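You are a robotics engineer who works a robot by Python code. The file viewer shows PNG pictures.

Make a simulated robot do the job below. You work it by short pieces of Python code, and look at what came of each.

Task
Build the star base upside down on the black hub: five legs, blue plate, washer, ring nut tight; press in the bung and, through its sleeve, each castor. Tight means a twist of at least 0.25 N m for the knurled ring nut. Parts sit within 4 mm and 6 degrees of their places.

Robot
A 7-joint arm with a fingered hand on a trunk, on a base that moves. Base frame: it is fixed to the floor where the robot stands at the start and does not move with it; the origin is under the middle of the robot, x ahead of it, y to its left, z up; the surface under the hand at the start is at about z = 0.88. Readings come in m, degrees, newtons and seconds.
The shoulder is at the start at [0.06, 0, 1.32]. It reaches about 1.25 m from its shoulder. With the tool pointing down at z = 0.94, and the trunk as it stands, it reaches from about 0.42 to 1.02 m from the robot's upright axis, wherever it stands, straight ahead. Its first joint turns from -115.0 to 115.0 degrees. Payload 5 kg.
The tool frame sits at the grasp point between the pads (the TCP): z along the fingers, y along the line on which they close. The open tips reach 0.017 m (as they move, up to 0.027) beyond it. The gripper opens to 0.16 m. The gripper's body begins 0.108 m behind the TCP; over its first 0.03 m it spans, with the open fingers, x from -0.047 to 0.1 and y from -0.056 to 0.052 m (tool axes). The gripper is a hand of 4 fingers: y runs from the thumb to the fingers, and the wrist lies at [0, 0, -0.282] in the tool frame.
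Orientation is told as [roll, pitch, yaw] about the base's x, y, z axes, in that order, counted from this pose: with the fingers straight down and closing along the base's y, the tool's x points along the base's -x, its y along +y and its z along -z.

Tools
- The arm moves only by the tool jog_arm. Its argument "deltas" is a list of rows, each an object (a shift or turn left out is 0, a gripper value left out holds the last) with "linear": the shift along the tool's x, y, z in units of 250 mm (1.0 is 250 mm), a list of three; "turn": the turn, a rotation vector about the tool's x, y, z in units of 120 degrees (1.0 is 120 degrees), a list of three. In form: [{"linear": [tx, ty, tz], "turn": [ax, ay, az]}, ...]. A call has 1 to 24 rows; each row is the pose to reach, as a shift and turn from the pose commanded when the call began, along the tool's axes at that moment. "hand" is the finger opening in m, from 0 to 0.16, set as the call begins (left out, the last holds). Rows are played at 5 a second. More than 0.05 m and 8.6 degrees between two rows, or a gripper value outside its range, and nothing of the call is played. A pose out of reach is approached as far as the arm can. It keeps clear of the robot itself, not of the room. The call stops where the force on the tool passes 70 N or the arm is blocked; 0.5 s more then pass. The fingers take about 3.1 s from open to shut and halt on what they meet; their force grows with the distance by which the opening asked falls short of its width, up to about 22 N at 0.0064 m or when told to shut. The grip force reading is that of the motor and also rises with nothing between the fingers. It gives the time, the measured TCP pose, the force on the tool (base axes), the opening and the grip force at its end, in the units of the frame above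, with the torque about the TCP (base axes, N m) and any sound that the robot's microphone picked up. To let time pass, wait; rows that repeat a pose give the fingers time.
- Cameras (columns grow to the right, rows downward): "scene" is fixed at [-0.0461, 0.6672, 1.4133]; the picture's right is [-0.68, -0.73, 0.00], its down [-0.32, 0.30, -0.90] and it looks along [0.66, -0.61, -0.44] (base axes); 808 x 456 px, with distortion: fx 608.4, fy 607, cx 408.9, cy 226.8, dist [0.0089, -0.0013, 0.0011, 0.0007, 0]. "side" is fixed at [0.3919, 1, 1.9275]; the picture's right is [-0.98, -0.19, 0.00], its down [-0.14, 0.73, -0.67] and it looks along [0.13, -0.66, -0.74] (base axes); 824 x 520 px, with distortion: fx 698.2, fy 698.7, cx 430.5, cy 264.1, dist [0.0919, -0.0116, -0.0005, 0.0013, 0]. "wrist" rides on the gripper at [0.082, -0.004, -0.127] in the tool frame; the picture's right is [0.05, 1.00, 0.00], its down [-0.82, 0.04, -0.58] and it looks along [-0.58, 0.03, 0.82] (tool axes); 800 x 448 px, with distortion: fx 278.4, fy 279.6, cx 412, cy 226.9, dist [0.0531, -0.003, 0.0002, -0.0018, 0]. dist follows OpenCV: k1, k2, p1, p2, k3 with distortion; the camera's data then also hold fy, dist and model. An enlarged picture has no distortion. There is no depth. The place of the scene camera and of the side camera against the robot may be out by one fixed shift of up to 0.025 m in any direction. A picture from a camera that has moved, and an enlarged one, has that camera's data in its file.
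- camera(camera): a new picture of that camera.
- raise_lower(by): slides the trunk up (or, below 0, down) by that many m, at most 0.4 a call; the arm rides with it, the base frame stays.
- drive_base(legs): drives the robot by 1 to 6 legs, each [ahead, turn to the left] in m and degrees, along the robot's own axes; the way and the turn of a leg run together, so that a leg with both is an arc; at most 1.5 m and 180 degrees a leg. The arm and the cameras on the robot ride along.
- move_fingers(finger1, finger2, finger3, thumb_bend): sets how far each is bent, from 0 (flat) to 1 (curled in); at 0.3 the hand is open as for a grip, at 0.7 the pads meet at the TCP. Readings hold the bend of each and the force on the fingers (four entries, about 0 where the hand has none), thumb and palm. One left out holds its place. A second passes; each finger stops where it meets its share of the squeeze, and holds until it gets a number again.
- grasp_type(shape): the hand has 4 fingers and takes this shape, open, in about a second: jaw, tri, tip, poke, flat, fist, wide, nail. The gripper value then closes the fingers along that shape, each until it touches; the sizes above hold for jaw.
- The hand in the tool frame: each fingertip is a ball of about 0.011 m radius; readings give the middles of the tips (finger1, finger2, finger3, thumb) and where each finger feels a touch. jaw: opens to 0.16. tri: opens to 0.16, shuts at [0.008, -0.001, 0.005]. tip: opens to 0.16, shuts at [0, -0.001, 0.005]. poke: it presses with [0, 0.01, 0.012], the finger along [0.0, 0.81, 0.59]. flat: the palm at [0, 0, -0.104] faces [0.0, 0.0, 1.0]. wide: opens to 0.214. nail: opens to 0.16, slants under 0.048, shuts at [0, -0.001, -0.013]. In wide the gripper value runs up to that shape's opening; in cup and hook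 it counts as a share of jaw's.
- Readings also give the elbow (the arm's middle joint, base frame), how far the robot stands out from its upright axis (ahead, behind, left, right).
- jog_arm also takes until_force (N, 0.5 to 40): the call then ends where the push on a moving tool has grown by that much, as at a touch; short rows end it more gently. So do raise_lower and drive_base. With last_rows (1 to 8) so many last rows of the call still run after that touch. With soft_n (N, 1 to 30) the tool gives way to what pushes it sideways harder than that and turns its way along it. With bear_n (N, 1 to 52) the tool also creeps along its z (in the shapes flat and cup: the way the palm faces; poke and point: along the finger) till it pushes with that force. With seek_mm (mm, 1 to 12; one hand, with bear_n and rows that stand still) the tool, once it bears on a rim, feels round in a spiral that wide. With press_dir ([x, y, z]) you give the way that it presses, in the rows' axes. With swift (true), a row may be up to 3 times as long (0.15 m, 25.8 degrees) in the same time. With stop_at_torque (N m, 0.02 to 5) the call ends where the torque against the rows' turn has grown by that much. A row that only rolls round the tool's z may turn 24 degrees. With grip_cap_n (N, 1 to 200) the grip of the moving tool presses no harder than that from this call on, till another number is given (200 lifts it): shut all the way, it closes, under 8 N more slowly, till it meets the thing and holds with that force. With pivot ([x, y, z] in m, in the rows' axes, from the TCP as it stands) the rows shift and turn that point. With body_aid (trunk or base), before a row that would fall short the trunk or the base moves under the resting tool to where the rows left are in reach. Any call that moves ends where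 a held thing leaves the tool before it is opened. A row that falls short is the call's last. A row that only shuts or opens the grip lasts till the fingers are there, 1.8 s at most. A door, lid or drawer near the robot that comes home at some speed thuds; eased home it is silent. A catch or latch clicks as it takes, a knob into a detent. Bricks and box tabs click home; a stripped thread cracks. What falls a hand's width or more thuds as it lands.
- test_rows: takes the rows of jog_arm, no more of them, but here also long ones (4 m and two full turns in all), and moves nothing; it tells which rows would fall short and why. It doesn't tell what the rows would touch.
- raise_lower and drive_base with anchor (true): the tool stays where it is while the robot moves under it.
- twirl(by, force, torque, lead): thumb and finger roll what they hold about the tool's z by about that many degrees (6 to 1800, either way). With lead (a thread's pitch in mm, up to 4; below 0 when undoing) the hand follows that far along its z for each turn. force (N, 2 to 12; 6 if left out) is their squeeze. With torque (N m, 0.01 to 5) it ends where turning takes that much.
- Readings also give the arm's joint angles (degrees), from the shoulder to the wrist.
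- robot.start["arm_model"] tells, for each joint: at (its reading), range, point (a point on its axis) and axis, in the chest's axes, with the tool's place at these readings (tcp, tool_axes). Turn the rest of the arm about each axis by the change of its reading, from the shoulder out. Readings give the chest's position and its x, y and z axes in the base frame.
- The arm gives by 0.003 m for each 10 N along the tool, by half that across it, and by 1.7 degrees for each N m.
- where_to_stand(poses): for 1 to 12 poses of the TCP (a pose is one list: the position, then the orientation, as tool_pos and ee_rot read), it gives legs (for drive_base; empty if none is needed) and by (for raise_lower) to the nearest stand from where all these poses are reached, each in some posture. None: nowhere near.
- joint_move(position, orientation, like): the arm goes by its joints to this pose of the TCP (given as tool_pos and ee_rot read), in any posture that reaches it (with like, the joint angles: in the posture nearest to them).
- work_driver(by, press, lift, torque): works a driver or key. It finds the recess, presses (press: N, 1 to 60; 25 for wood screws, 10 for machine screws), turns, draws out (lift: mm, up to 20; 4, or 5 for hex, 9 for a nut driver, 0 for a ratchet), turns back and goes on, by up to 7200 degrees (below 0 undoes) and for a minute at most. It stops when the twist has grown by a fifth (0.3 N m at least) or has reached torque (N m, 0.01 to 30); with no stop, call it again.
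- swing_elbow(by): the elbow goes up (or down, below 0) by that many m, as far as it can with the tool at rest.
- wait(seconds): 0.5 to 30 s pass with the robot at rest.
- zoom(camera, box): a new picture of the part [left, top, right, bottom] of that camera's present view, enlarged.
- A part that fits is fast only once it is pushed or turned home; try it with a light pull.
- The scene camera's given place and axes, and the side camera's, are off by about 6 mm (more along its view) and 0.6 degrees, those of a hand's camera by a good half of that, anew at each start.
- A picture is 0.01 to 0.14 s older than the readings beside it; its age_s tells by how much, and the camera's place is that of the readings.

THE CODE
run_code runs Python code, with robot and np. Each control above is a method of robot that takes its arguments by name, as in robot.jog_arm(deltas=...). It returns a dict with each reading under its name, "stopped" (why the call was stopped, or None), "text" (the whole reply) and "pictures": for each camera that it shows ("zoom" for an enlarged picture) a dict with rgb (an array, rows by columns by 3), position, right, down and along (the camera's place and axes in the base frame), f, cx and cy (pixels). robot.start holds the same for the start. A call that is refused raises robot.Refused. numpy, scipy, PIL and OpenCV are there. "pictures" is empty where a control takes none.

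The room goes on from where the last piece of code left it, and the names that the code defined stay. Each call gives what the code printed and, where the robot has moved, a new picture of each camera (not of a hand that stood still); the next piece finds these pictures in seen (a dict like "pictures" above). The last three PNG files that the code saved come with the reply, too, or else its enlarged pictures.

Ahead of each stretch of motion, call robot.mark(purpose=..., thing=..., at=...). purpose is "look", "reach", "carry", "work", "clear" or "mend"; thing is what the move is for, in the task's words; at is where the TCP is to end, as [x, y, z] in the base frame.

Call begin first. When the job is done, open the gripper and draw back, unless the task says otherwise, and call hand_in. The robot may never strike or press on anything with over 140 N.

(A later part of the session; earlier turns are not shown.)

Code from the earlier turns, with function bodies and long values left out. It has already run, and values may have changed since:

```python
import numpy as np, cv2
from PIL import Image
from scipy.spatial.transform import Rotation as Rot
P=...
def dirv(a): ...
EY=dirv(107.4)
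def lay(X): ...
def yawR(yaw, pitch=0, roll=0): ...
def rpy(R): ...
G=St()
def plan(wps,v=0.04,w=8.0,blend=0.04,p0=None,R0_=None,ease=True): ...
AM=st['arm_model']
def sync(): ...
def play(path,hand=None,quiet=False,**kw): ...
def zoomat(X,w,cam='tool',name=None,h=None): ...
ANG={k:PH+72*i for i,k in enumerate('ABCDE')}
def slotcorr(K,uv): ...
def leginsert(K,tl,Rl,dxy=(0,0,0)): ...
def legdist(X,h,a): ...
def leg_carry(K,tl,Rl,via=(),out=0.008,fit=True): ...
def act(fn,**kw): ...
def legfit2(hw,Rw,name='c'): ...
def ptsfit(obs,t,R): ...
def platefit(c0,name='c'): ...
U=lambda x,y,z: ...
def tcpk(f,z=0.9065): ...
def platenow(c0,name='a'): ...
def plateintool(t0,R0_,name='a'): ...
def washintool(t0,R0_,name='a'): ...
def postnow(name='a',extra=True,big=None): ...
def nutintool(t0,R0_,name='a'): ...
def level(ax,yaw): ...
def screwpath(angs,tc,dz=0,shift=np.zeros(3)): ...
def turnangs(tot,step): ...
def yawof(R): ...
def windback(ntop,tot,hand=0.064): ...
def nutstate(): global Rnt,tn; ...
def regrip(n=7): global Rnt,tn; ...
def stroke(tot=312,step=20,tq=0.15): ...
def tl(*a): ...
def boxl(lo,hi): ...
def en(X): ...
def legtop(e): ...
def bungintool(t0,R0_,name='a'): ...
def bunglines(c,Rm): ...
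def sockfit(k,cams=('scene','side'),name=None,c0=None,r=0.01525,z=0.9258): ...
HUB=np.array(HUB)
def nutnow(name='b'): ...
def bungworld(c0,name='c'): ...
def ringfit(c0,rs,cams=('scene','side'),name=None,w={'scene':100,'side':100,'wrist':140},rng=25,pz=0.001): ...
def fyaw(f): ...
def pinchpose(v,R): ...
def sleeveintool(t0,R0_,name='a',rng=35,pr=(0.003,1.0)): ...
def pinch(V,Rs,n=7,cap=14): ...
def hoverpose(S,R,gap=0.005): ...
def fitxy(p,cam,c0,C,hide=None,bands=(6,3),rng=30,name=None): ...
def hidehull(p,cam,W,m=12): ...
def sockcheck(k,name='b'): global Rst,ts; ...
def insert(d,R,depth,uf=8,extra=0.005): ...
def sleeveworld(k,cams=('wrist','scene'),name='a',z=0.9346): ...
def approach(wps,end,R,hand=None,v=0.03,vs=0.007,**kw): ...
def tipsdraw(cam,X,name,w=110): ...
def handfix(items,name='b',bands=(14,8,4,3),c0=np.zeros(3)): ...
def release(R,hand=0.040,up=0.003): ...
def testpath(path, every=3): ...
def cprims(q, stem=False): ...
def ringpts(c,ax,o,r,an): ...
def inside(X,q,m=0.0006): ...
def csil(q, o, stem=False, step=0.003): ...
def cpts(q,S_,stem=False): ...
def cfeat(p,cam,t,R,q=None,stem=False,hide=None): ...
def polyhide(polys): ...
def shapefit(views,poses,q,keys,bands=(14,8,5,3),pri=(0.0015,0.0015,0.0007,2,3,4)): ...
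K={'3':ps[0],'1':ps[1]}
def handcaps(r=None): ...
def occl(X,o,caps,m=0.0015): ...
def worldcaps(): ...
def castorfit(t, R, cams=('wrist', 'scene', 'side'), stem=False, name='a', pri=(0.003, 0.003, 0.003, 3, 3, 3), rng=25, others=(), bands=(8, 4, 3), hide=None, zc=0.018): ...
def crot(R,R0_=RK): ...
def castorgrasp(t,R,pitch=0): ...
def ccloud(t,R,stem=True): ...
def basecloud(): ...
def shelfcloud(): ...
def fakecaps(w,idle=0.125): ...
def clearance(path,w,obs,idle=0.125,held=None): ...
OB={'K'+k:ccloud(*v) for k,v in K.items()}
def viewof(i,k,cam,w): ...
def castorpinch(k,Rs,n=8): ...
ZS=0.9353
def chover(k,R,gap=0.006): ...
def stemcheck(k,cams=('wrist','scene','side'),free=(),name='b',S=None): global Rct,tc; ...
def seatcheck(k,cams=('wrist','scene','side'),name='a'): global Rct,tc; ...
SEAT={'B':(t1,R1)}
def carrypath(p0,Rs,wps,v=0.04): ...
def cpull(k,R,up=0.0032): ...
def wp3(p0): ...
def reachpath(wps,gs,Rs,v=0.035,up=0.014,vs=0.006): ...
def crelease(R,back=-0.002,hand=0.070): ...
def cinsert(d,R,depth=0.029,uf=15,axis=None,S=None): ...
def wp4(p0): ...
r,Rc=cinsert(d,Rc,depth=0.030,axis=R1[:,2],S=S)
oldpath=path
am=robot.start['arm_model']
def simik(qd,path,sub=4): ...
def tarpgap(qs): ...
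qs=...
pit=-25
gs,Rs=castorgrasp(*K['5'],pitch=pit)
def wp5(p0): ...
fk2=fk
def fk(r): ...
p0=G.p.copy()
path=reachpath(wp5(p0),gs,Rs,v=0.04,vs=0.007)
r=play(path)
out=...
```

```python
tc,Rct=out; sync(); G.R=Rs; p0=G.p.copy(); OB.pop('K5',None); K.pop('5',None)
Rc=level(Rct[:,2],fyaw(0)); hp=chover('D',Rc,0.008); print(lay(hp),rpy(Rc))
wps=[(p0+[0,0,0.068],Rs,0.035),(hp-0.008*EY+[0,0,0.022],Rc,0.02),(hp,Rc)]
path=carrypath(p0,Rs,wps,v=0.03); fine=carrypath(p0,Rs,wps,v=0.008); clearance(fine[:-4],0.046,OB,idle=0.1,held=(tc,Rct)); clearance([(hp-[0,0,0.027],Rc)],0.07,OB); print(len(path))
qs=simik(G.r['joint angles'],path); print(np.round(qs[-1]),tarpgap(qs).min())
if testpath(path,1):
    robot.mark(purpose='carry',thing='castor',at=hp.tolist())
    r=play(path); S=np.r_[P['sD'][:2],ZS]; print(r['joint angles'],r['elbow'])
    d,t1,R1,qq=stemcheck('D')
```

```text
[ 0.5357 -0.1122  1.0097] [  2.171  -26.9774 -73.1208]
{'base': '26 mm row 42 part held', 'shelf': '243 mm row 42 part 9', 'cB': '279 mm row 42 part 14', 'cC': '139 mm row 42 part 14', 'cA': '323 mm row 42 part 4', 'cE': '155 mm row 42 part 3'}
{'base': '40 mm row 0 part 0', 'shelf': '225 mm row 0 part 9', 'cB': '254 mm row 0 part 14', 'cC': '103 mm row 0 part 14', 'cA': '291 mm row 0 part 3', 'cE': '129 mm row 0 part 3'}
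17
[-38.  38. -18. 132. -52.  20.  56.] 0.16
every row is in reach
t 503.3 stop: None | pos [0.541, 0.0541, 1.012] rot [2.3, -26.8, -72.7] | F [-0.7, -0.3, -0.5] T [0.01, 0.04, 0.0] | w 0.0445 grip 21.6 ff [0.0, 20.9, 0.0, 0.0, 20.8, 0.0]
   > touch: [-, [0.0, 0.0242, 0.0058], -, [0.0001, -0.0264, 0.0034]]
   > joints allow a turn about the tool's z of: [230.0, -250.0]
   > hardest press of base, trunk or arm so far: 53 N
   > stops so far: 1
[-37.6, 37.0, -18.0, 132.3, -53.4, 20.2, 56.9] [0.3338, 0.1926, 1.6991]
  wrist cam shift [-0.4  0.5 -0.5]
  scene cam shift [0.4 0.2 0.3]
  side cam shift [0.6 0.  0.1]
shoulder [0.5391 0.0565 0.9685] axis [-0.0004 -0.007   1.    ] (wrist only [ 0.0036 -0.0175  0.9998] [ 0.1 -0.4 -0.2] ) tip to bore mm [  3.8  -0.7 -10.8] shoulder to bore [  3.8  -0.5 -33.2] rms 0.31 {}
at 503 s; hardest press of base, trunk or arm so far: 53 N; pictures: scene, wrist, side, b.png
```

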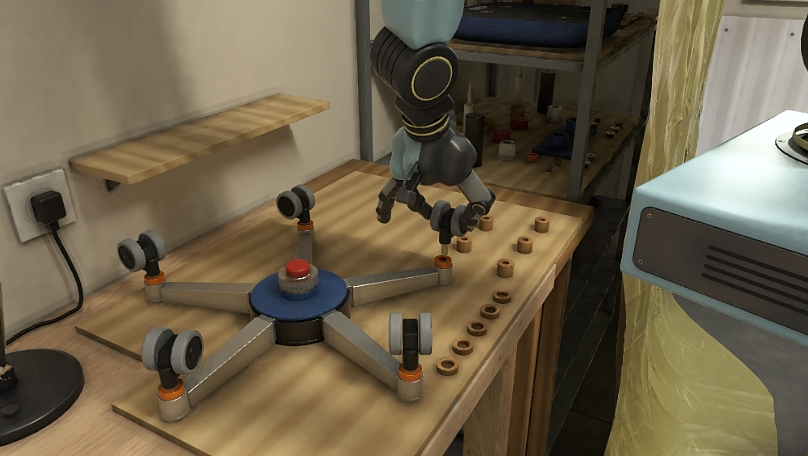

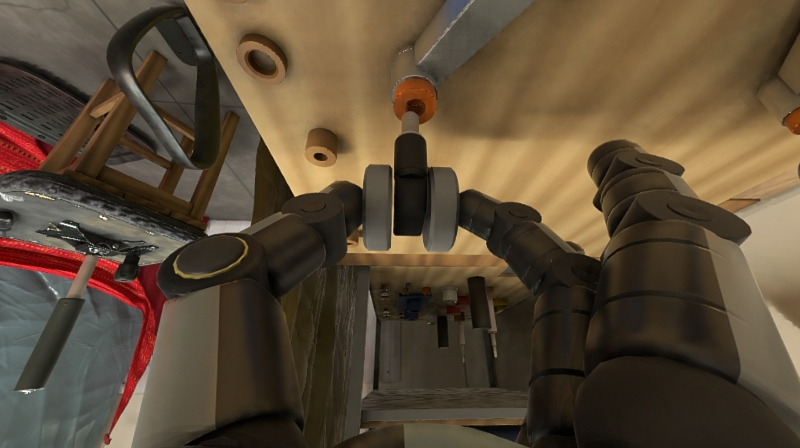

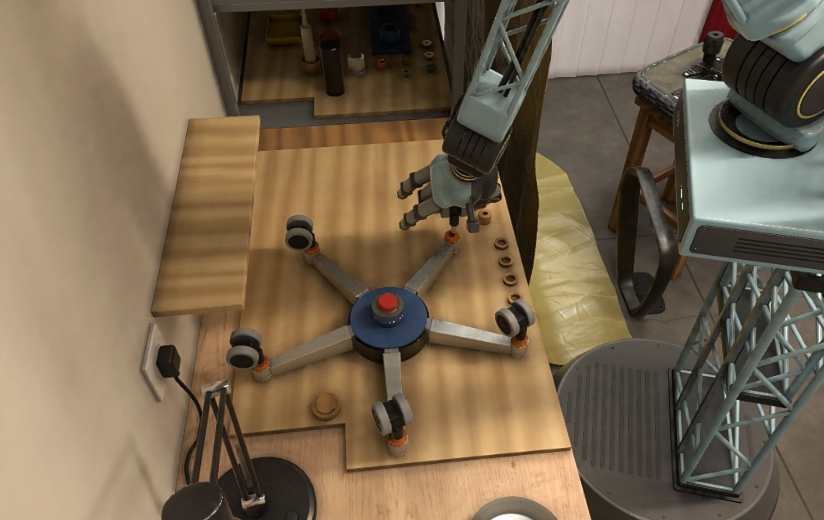

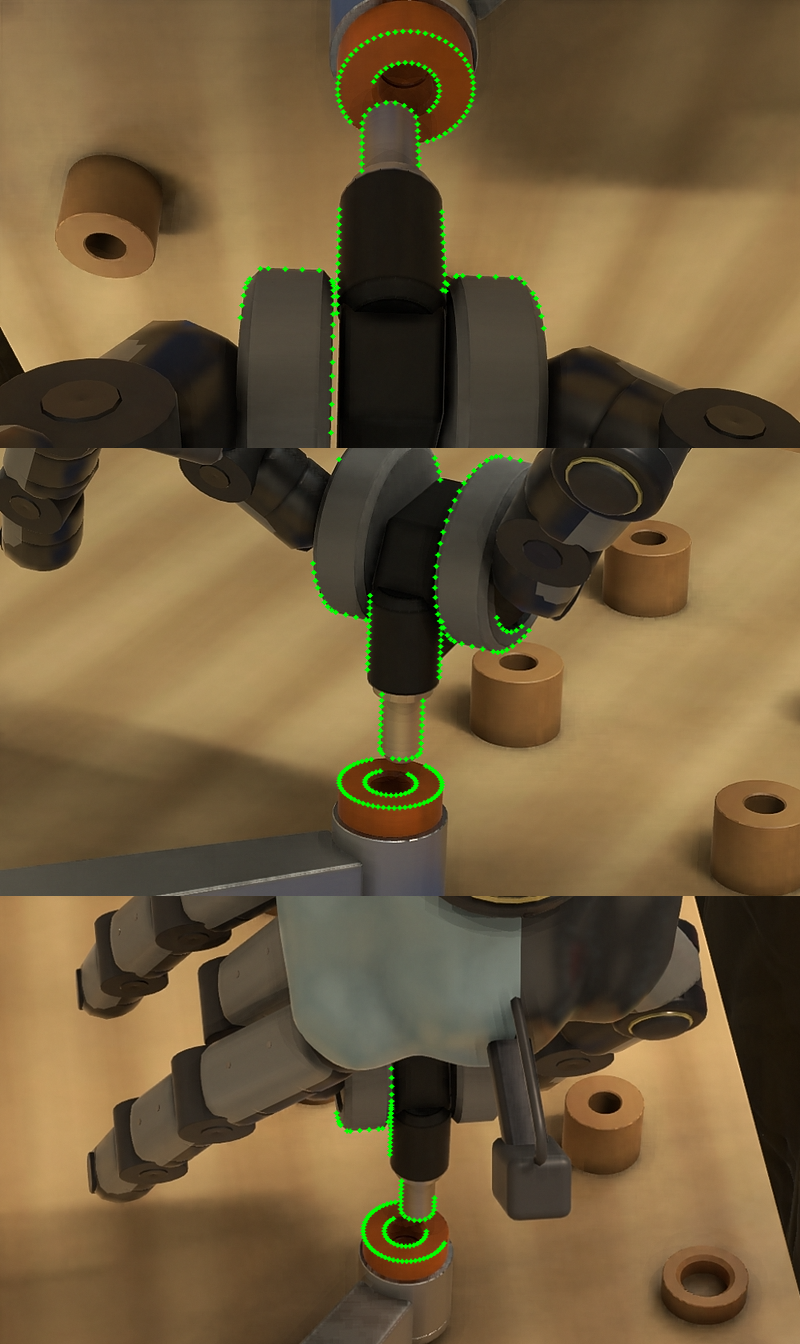

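```python
robot.mark(purpose='work',thing='castor',at=(np.array(G.r['tool_pos'])+d-[0,0,0.0185]).tolist())
r,Rc=cinsert(d,Rc,depth=0.031,axis=R1[:,2],S=S)
t1,R1=seatcheck('D',cams=('scene','side'),name='a')
if 'snap' in r['text'] and r['stopped'] and t1[2]<0.941:
    r=cpull('D',Rc,up=0.0032)
zoomat(S+[0,0,0.01],134,'scene','b')
```

```text
t 506.7 stop: stopped in row 15: the force on the tool changed by as much as was asked; the commanded pose now lies on the row's line, as far along as the tool got | pos [0.5437, 0.054, 0.9823] rot [2.2, -27.3, -72.6] | F [-2.2, -3.3, 2.6] T [0.01, -0.03, 0.03] | w 0.0449 grip 21.6 ff [0.0, 21.0, 0.0, 0.0, 23.2, 0.0]
   > touch: [-, [0.0001, 0.0232, 0.0064], -, [0.0, -0.0267, 0.0043]]
   > joints allow a turn about the tool's z of: [230.0, -250.0]
   > heard: snap
   > hardest press of base, trunk or arm so far: 53 N
   > stops so far: 1
   > stopped in row 15: the force on the tool changed by as much as was asked; the commanded pose now lies on the row's line, as far along as the tool got
stem depth 19.3 mm
in tool [ 0.0236 -0.0024  0.0365] [-0.4851  0.0345 -0.8738] world [0.5431 0.0562 0.9392] [-0.0026  0.0097  0.9999] vs socket mm [0.2 0.2 3.9] rms 0.28
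t 507.6 stop: None | pos [0.5449, 0.0532, 0.9826] rot [2.2, -27.3, -72.6] | F [-0.6, -0.5, -6.7] T [0.02, -0.04, 0.01] | w 0.0448 grip 21.8 ff [0.0, 20.3, 0.0, 0.0, 21.8, 0.0]
   > touch: [-, [0.0, 0.0238, 0.0058], -, [0.0007, -0.0261, 0.0036]]
   > joints allow a turn about the tool's z of: [230.0, -250.0]
   > hardest press of base, trunk or arm so far: 53 N
   > stops so far: 1
in tool [ 0.0238 -0.0024  0.0369] [-0.481   0.0355 -0.876 ] world [0.5432 0.0561 0.9393] [-0.0037  0.0136  0.9999] vs socket mm [0.3 0.1 4. ] rms 0.27
at 508 s; hardest press of base, trunk or arm so far: 53 N; pictures: scene, wrist, side, a.png, b.png
```

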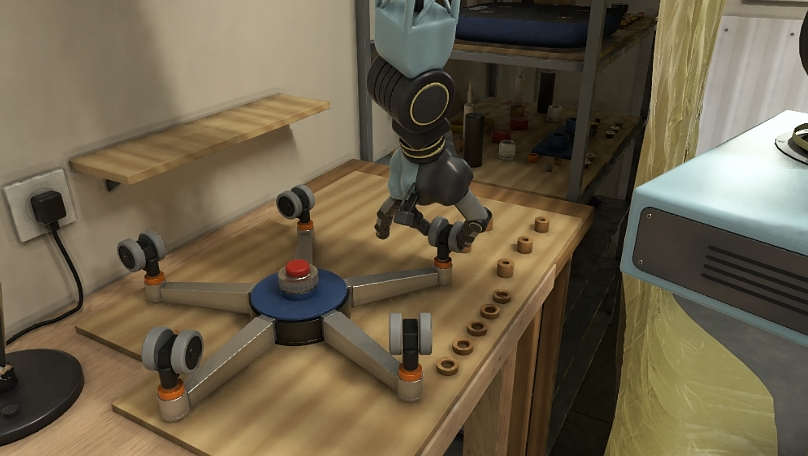

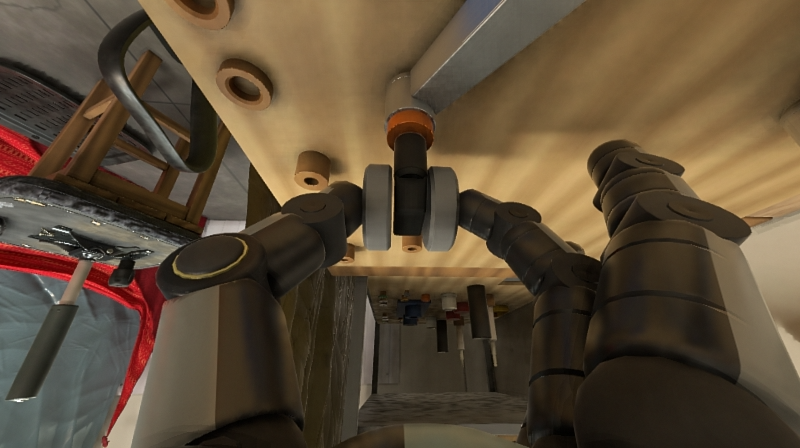

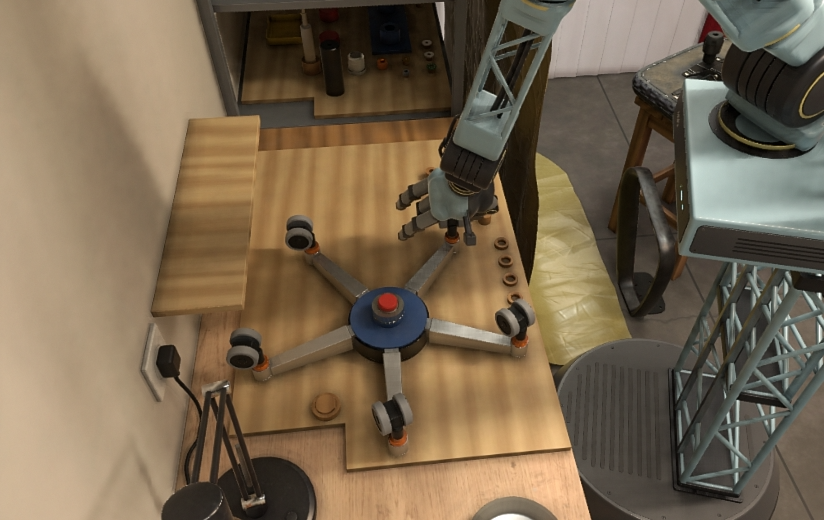

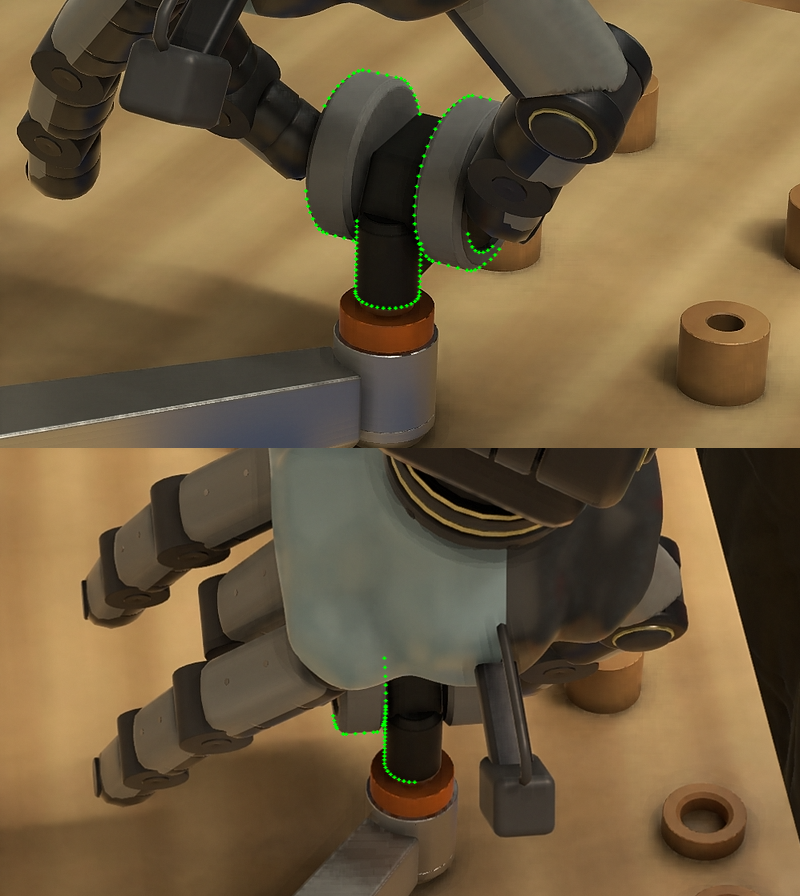

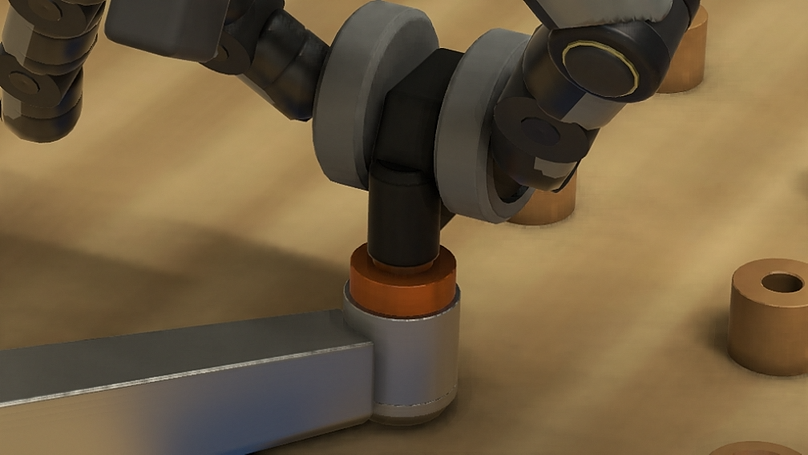

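```python
sync(); G.R=Rc; p0=G.p.copy()
def wpz(p0): return [(p0+[0,0,0.075],Rc,0.04),(U(0.56,-0.16,1.15),Rc)]
path=plan(wpz(p0),v=0.03); qs=simik(G.r['joint angles'],path); print(np.round(qs[-1]),tarpgap(qs).min()); clearance(plan(wpz(p0),v=0.008),0.070,OB)
if testpath(path,1) and tarpgap(qs).min()>0.15:
    r=crelease(Rc,back=-0.002); sync(); G.R=Rc; p0=G.p.copy()
    if r['width']>0.058:
        robot.mark(purpose='clear',thing='castor',at=U(0.56,-0.16,1.15).tolist())
        r=play(plan(wpz(p0),v=0.03),hand=0.09)
```

```text
[-26.  21. -12. 128. -42.  36.  34.] 0.35
{'base': '42 mm row 0 part 0', 'shelf': '196 mm row 23 part 3', 'cB': '253 mm row 0 part 14', 'cC': '103 mm row 0 part 14', 'cA': '291 mm row 0 part 3', 'cE': '130 mm row 0 part 3', 'cD': '8 mm row 0 part 0'}
every row is in reach
t 510.1 stop: None | pos [0.545, 0.0533, 0.9825] rot [2.1, -27.4, -72.7] | F [-0.9, -1.0, 0.7] T [-0.04, 0.02, 0.01] | w 0.0699 grip 0.1 ff [0.1, 0.0, 0.1, 0.1, 0.0, 0.0]
   > joints allow a turn about the tool's z of: [230.0, -250.0]
   > hardest press of base, trunk or arm so far: 53 N
   > stops so far: 1
t 512.4 stop: None | pos [0.5825, 0.0149, 1.1498] rot [2.1, -27.3, -72.7] | F [1.0, -1.2, 0.2] T [0.01, 0.03, 0.04] | w 0.0891 grip 0.1 ff [0.0, 0.1, 0.0, 0.0, 0.1, 0.0]
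   > joints allow a turn about the tool's z of: [240.0, -220.0]
   > hardest press of base, trunk or arm so far: 53 N
   > stops so far: 1
at 512 s; hardest press of base, trunk or arm so far: 53 N; pictures: scene, wrist, side
```

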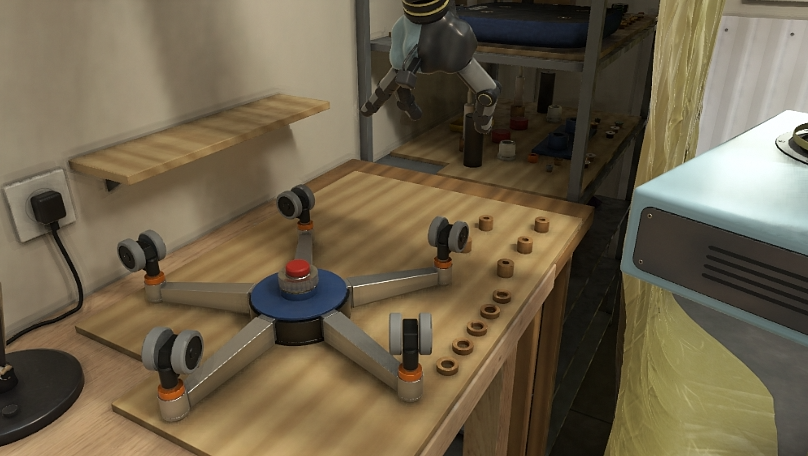

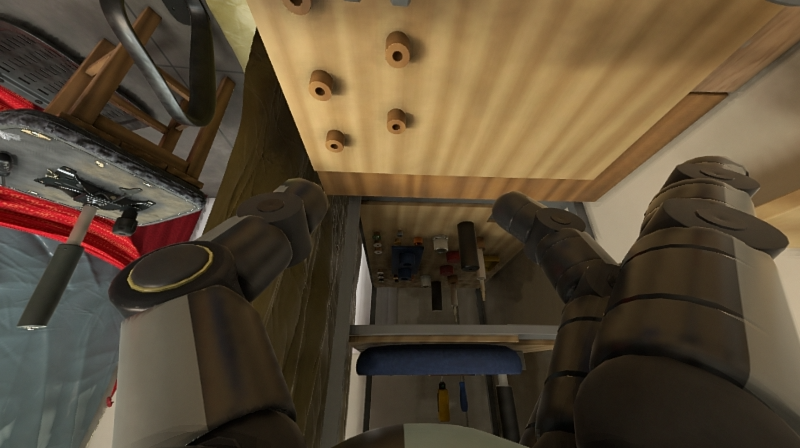

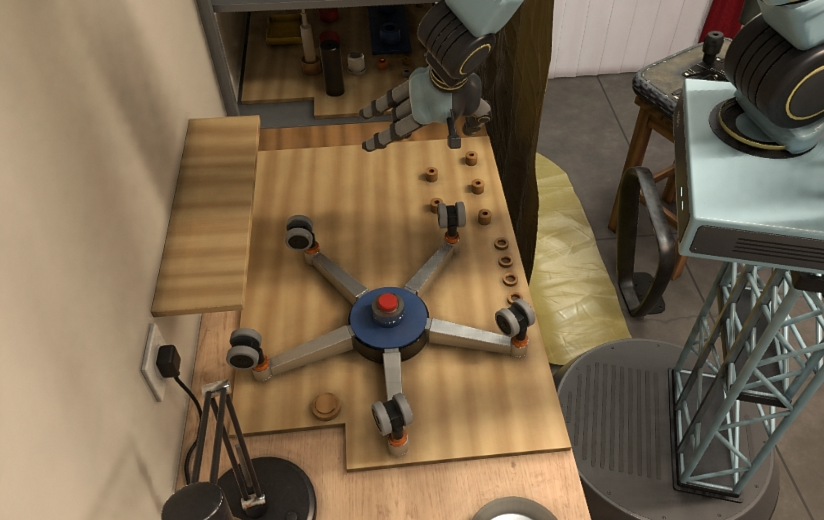

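```python
res={}
for k in 'ABCDE':
    t1,R1,rms=castorfit(*SEAT[k],cams=('scene','side'),name=None,pri=(0.003,0.003,0.003,2,2,3),rng=0); res[k]=(t1,R1)
c=np.mean([res[k][0] for k in res],0); print('centre of castors',c,'hub',HUB)
for k,(t1,R1) in res.items():
    e=t1-np.r_[HUB[:2]+0.2323*dirv(ANG[k])[:2],0]
    print(k,'along %.1f across %.1f mm, shoulder z %.4f, tilt %.1f deg'%(1000*e[:2]@dirv(ANG[k])[:2],1000*e[:2]@dirv(ANG[k]+90)[:2],t1[2],np.degrees(np.arccos(R1[2,2]))))
zoomat(np.r_[HUB[:2],0.94],190,'scene','a'); zoomat(np.r_[HUB[:2],0.94],420,'side','b')
ims=[cv2.resize(zoomat(np.r_[P['s'+k][:2],0.95],135,'scene')['rgb'][:,200:600],(320,364)) for k in 'ABCDE']; Image.fromarray(np.hstack(ims)).save('c.png')
s0=robot.start['pictures']; Image.fromarray(np.vstack([s0['scene']['rgb'][:,:808],s0['side']['rgb'][:,:808]])).save('d.png')
```

```text
centre of castors [0.6171 0.276  0.9391] hub [0.6164 0.2756 0.9259]
A along -0.2 across -0.3 mm, shoulder z 0.9388, tilt 0.6 deg
B along 0.5 across -2.1 mm, shoulder z 0.9393, tilt 0.3 deg
C along -0.6 across 0.5 mm, shoulder z 0.9393, tilt 0.4 deg
D along -0.8 across -0.0 mm, shoulder z 0.9391, tilt 0.8 deg
E along -0.2 across 1.1 mm, shoulder z 0.9388, tilt 0.6 deg
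at 512 s; hardest press of base, trunk or arm so far: 53 N; pictures: b.png, c.png, d.png
```

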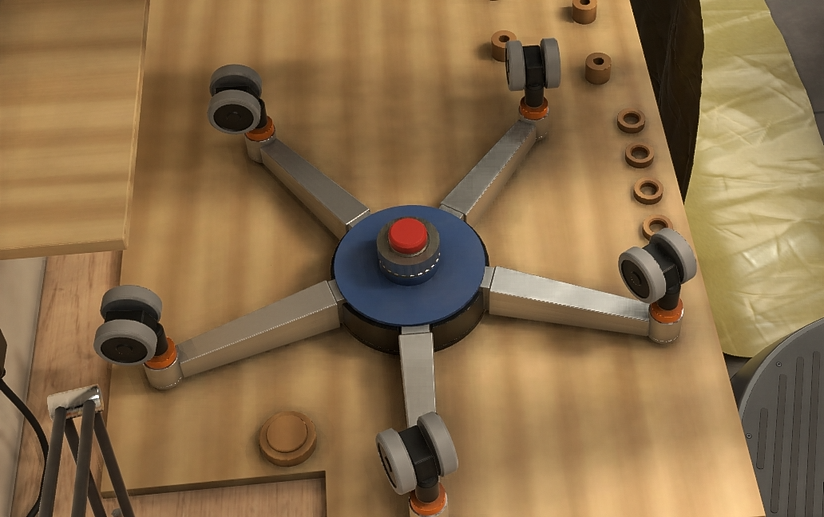

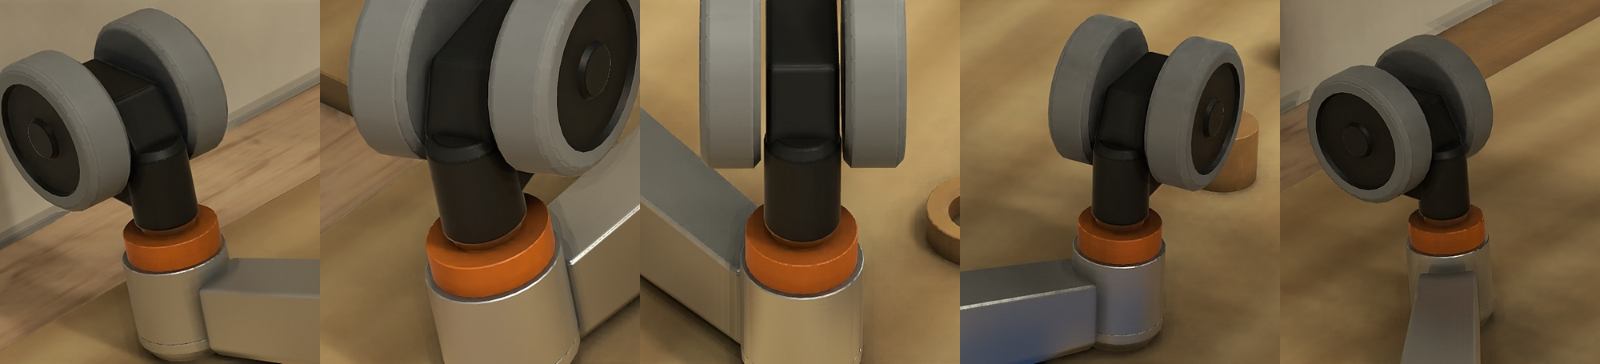

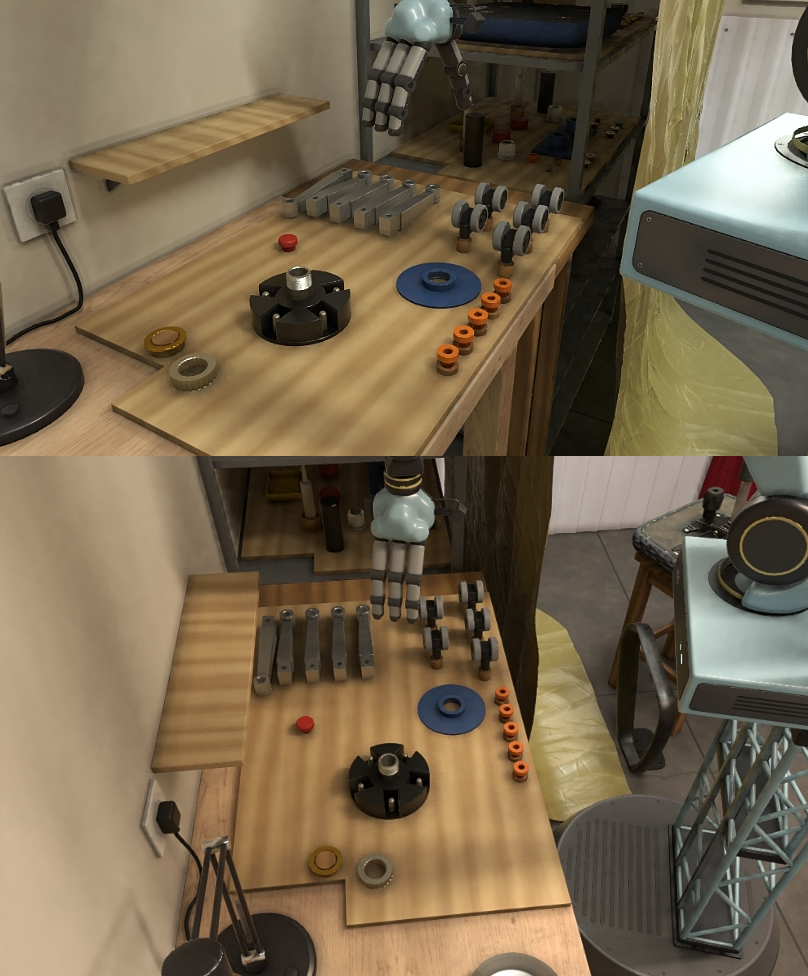

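```python
zoomat(np.r_[HUB[:2],0.945],150,'scene','a'); zoomat(np.r_[HUB[:2],0.945],150,'side','b'); print(G.r['text'])
```

```text
t: 512.4
tool_pos: [0.5825, 0.0149, 1.1498]
ee_rot: [2.1, -27.3, -72.7]
wrist_force: [1.0, -1.2, 0.2]
wrist_torque: [0.01, 0.03, 0.04]
width: 0.0891
grip_force: 0.1
shape: tip
bend: [0.03, 0.48, 0.02, 0.48]
finger forces: [0.0, 0.1, 0.0, 0.0, 0.1, 0.0]
fingertips: [[0.0298, 0.1221, -0.0116], [-0.0001, 0.055, 0.0052], [-0.03, 0.122, -0.013], [0.0007, -0.0579, 0.0043]]
joint angles: [-26.9, 21.4, -12.6, 128.1, -42.1, 35.0, 33.2]
elbow: [0.2628, 0.0919, 1.7722]
joints allow a turn about the tool's z of: [240.0, -220.0]
trunk travel left (down, up): [-0.678, 0.312]
robot x, y, heading: [0.0036, -0.0004, 0.1]
stands out: [0.722, 0.31, 0.35, 0.35]
chest position: [0.0002, 0.0001, 1.3227]
chest axes: [[1.0, 0.0001, -0.0001], [-0.0001, 1.0, -0.0002], [0.0001, 0.0002, 1.0]]
hardest press of base, trunk or arm so far: 53 N
stops so far: 1
at 512 s; hardest press of base, trunk or arm so far: 53 N; pictures: a.png, b.png
```

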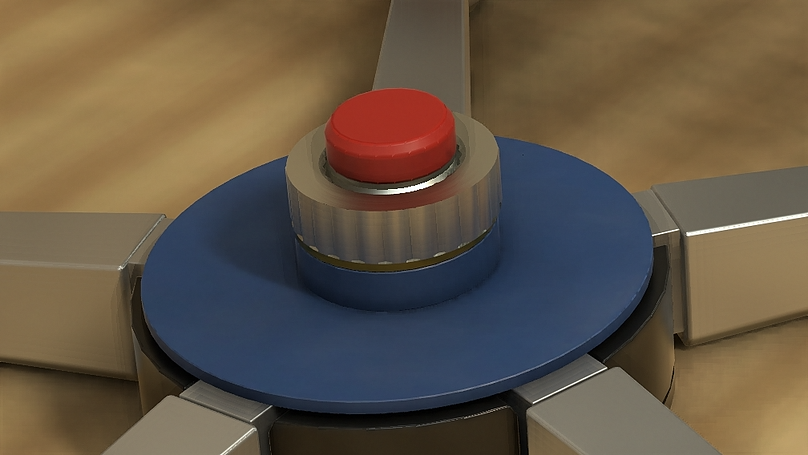

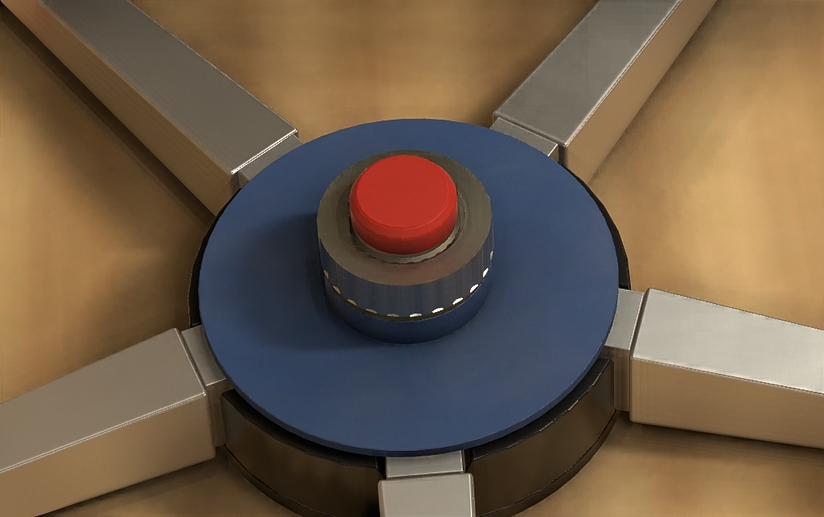

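Request:
hand_in()

```text
Handed in.
```

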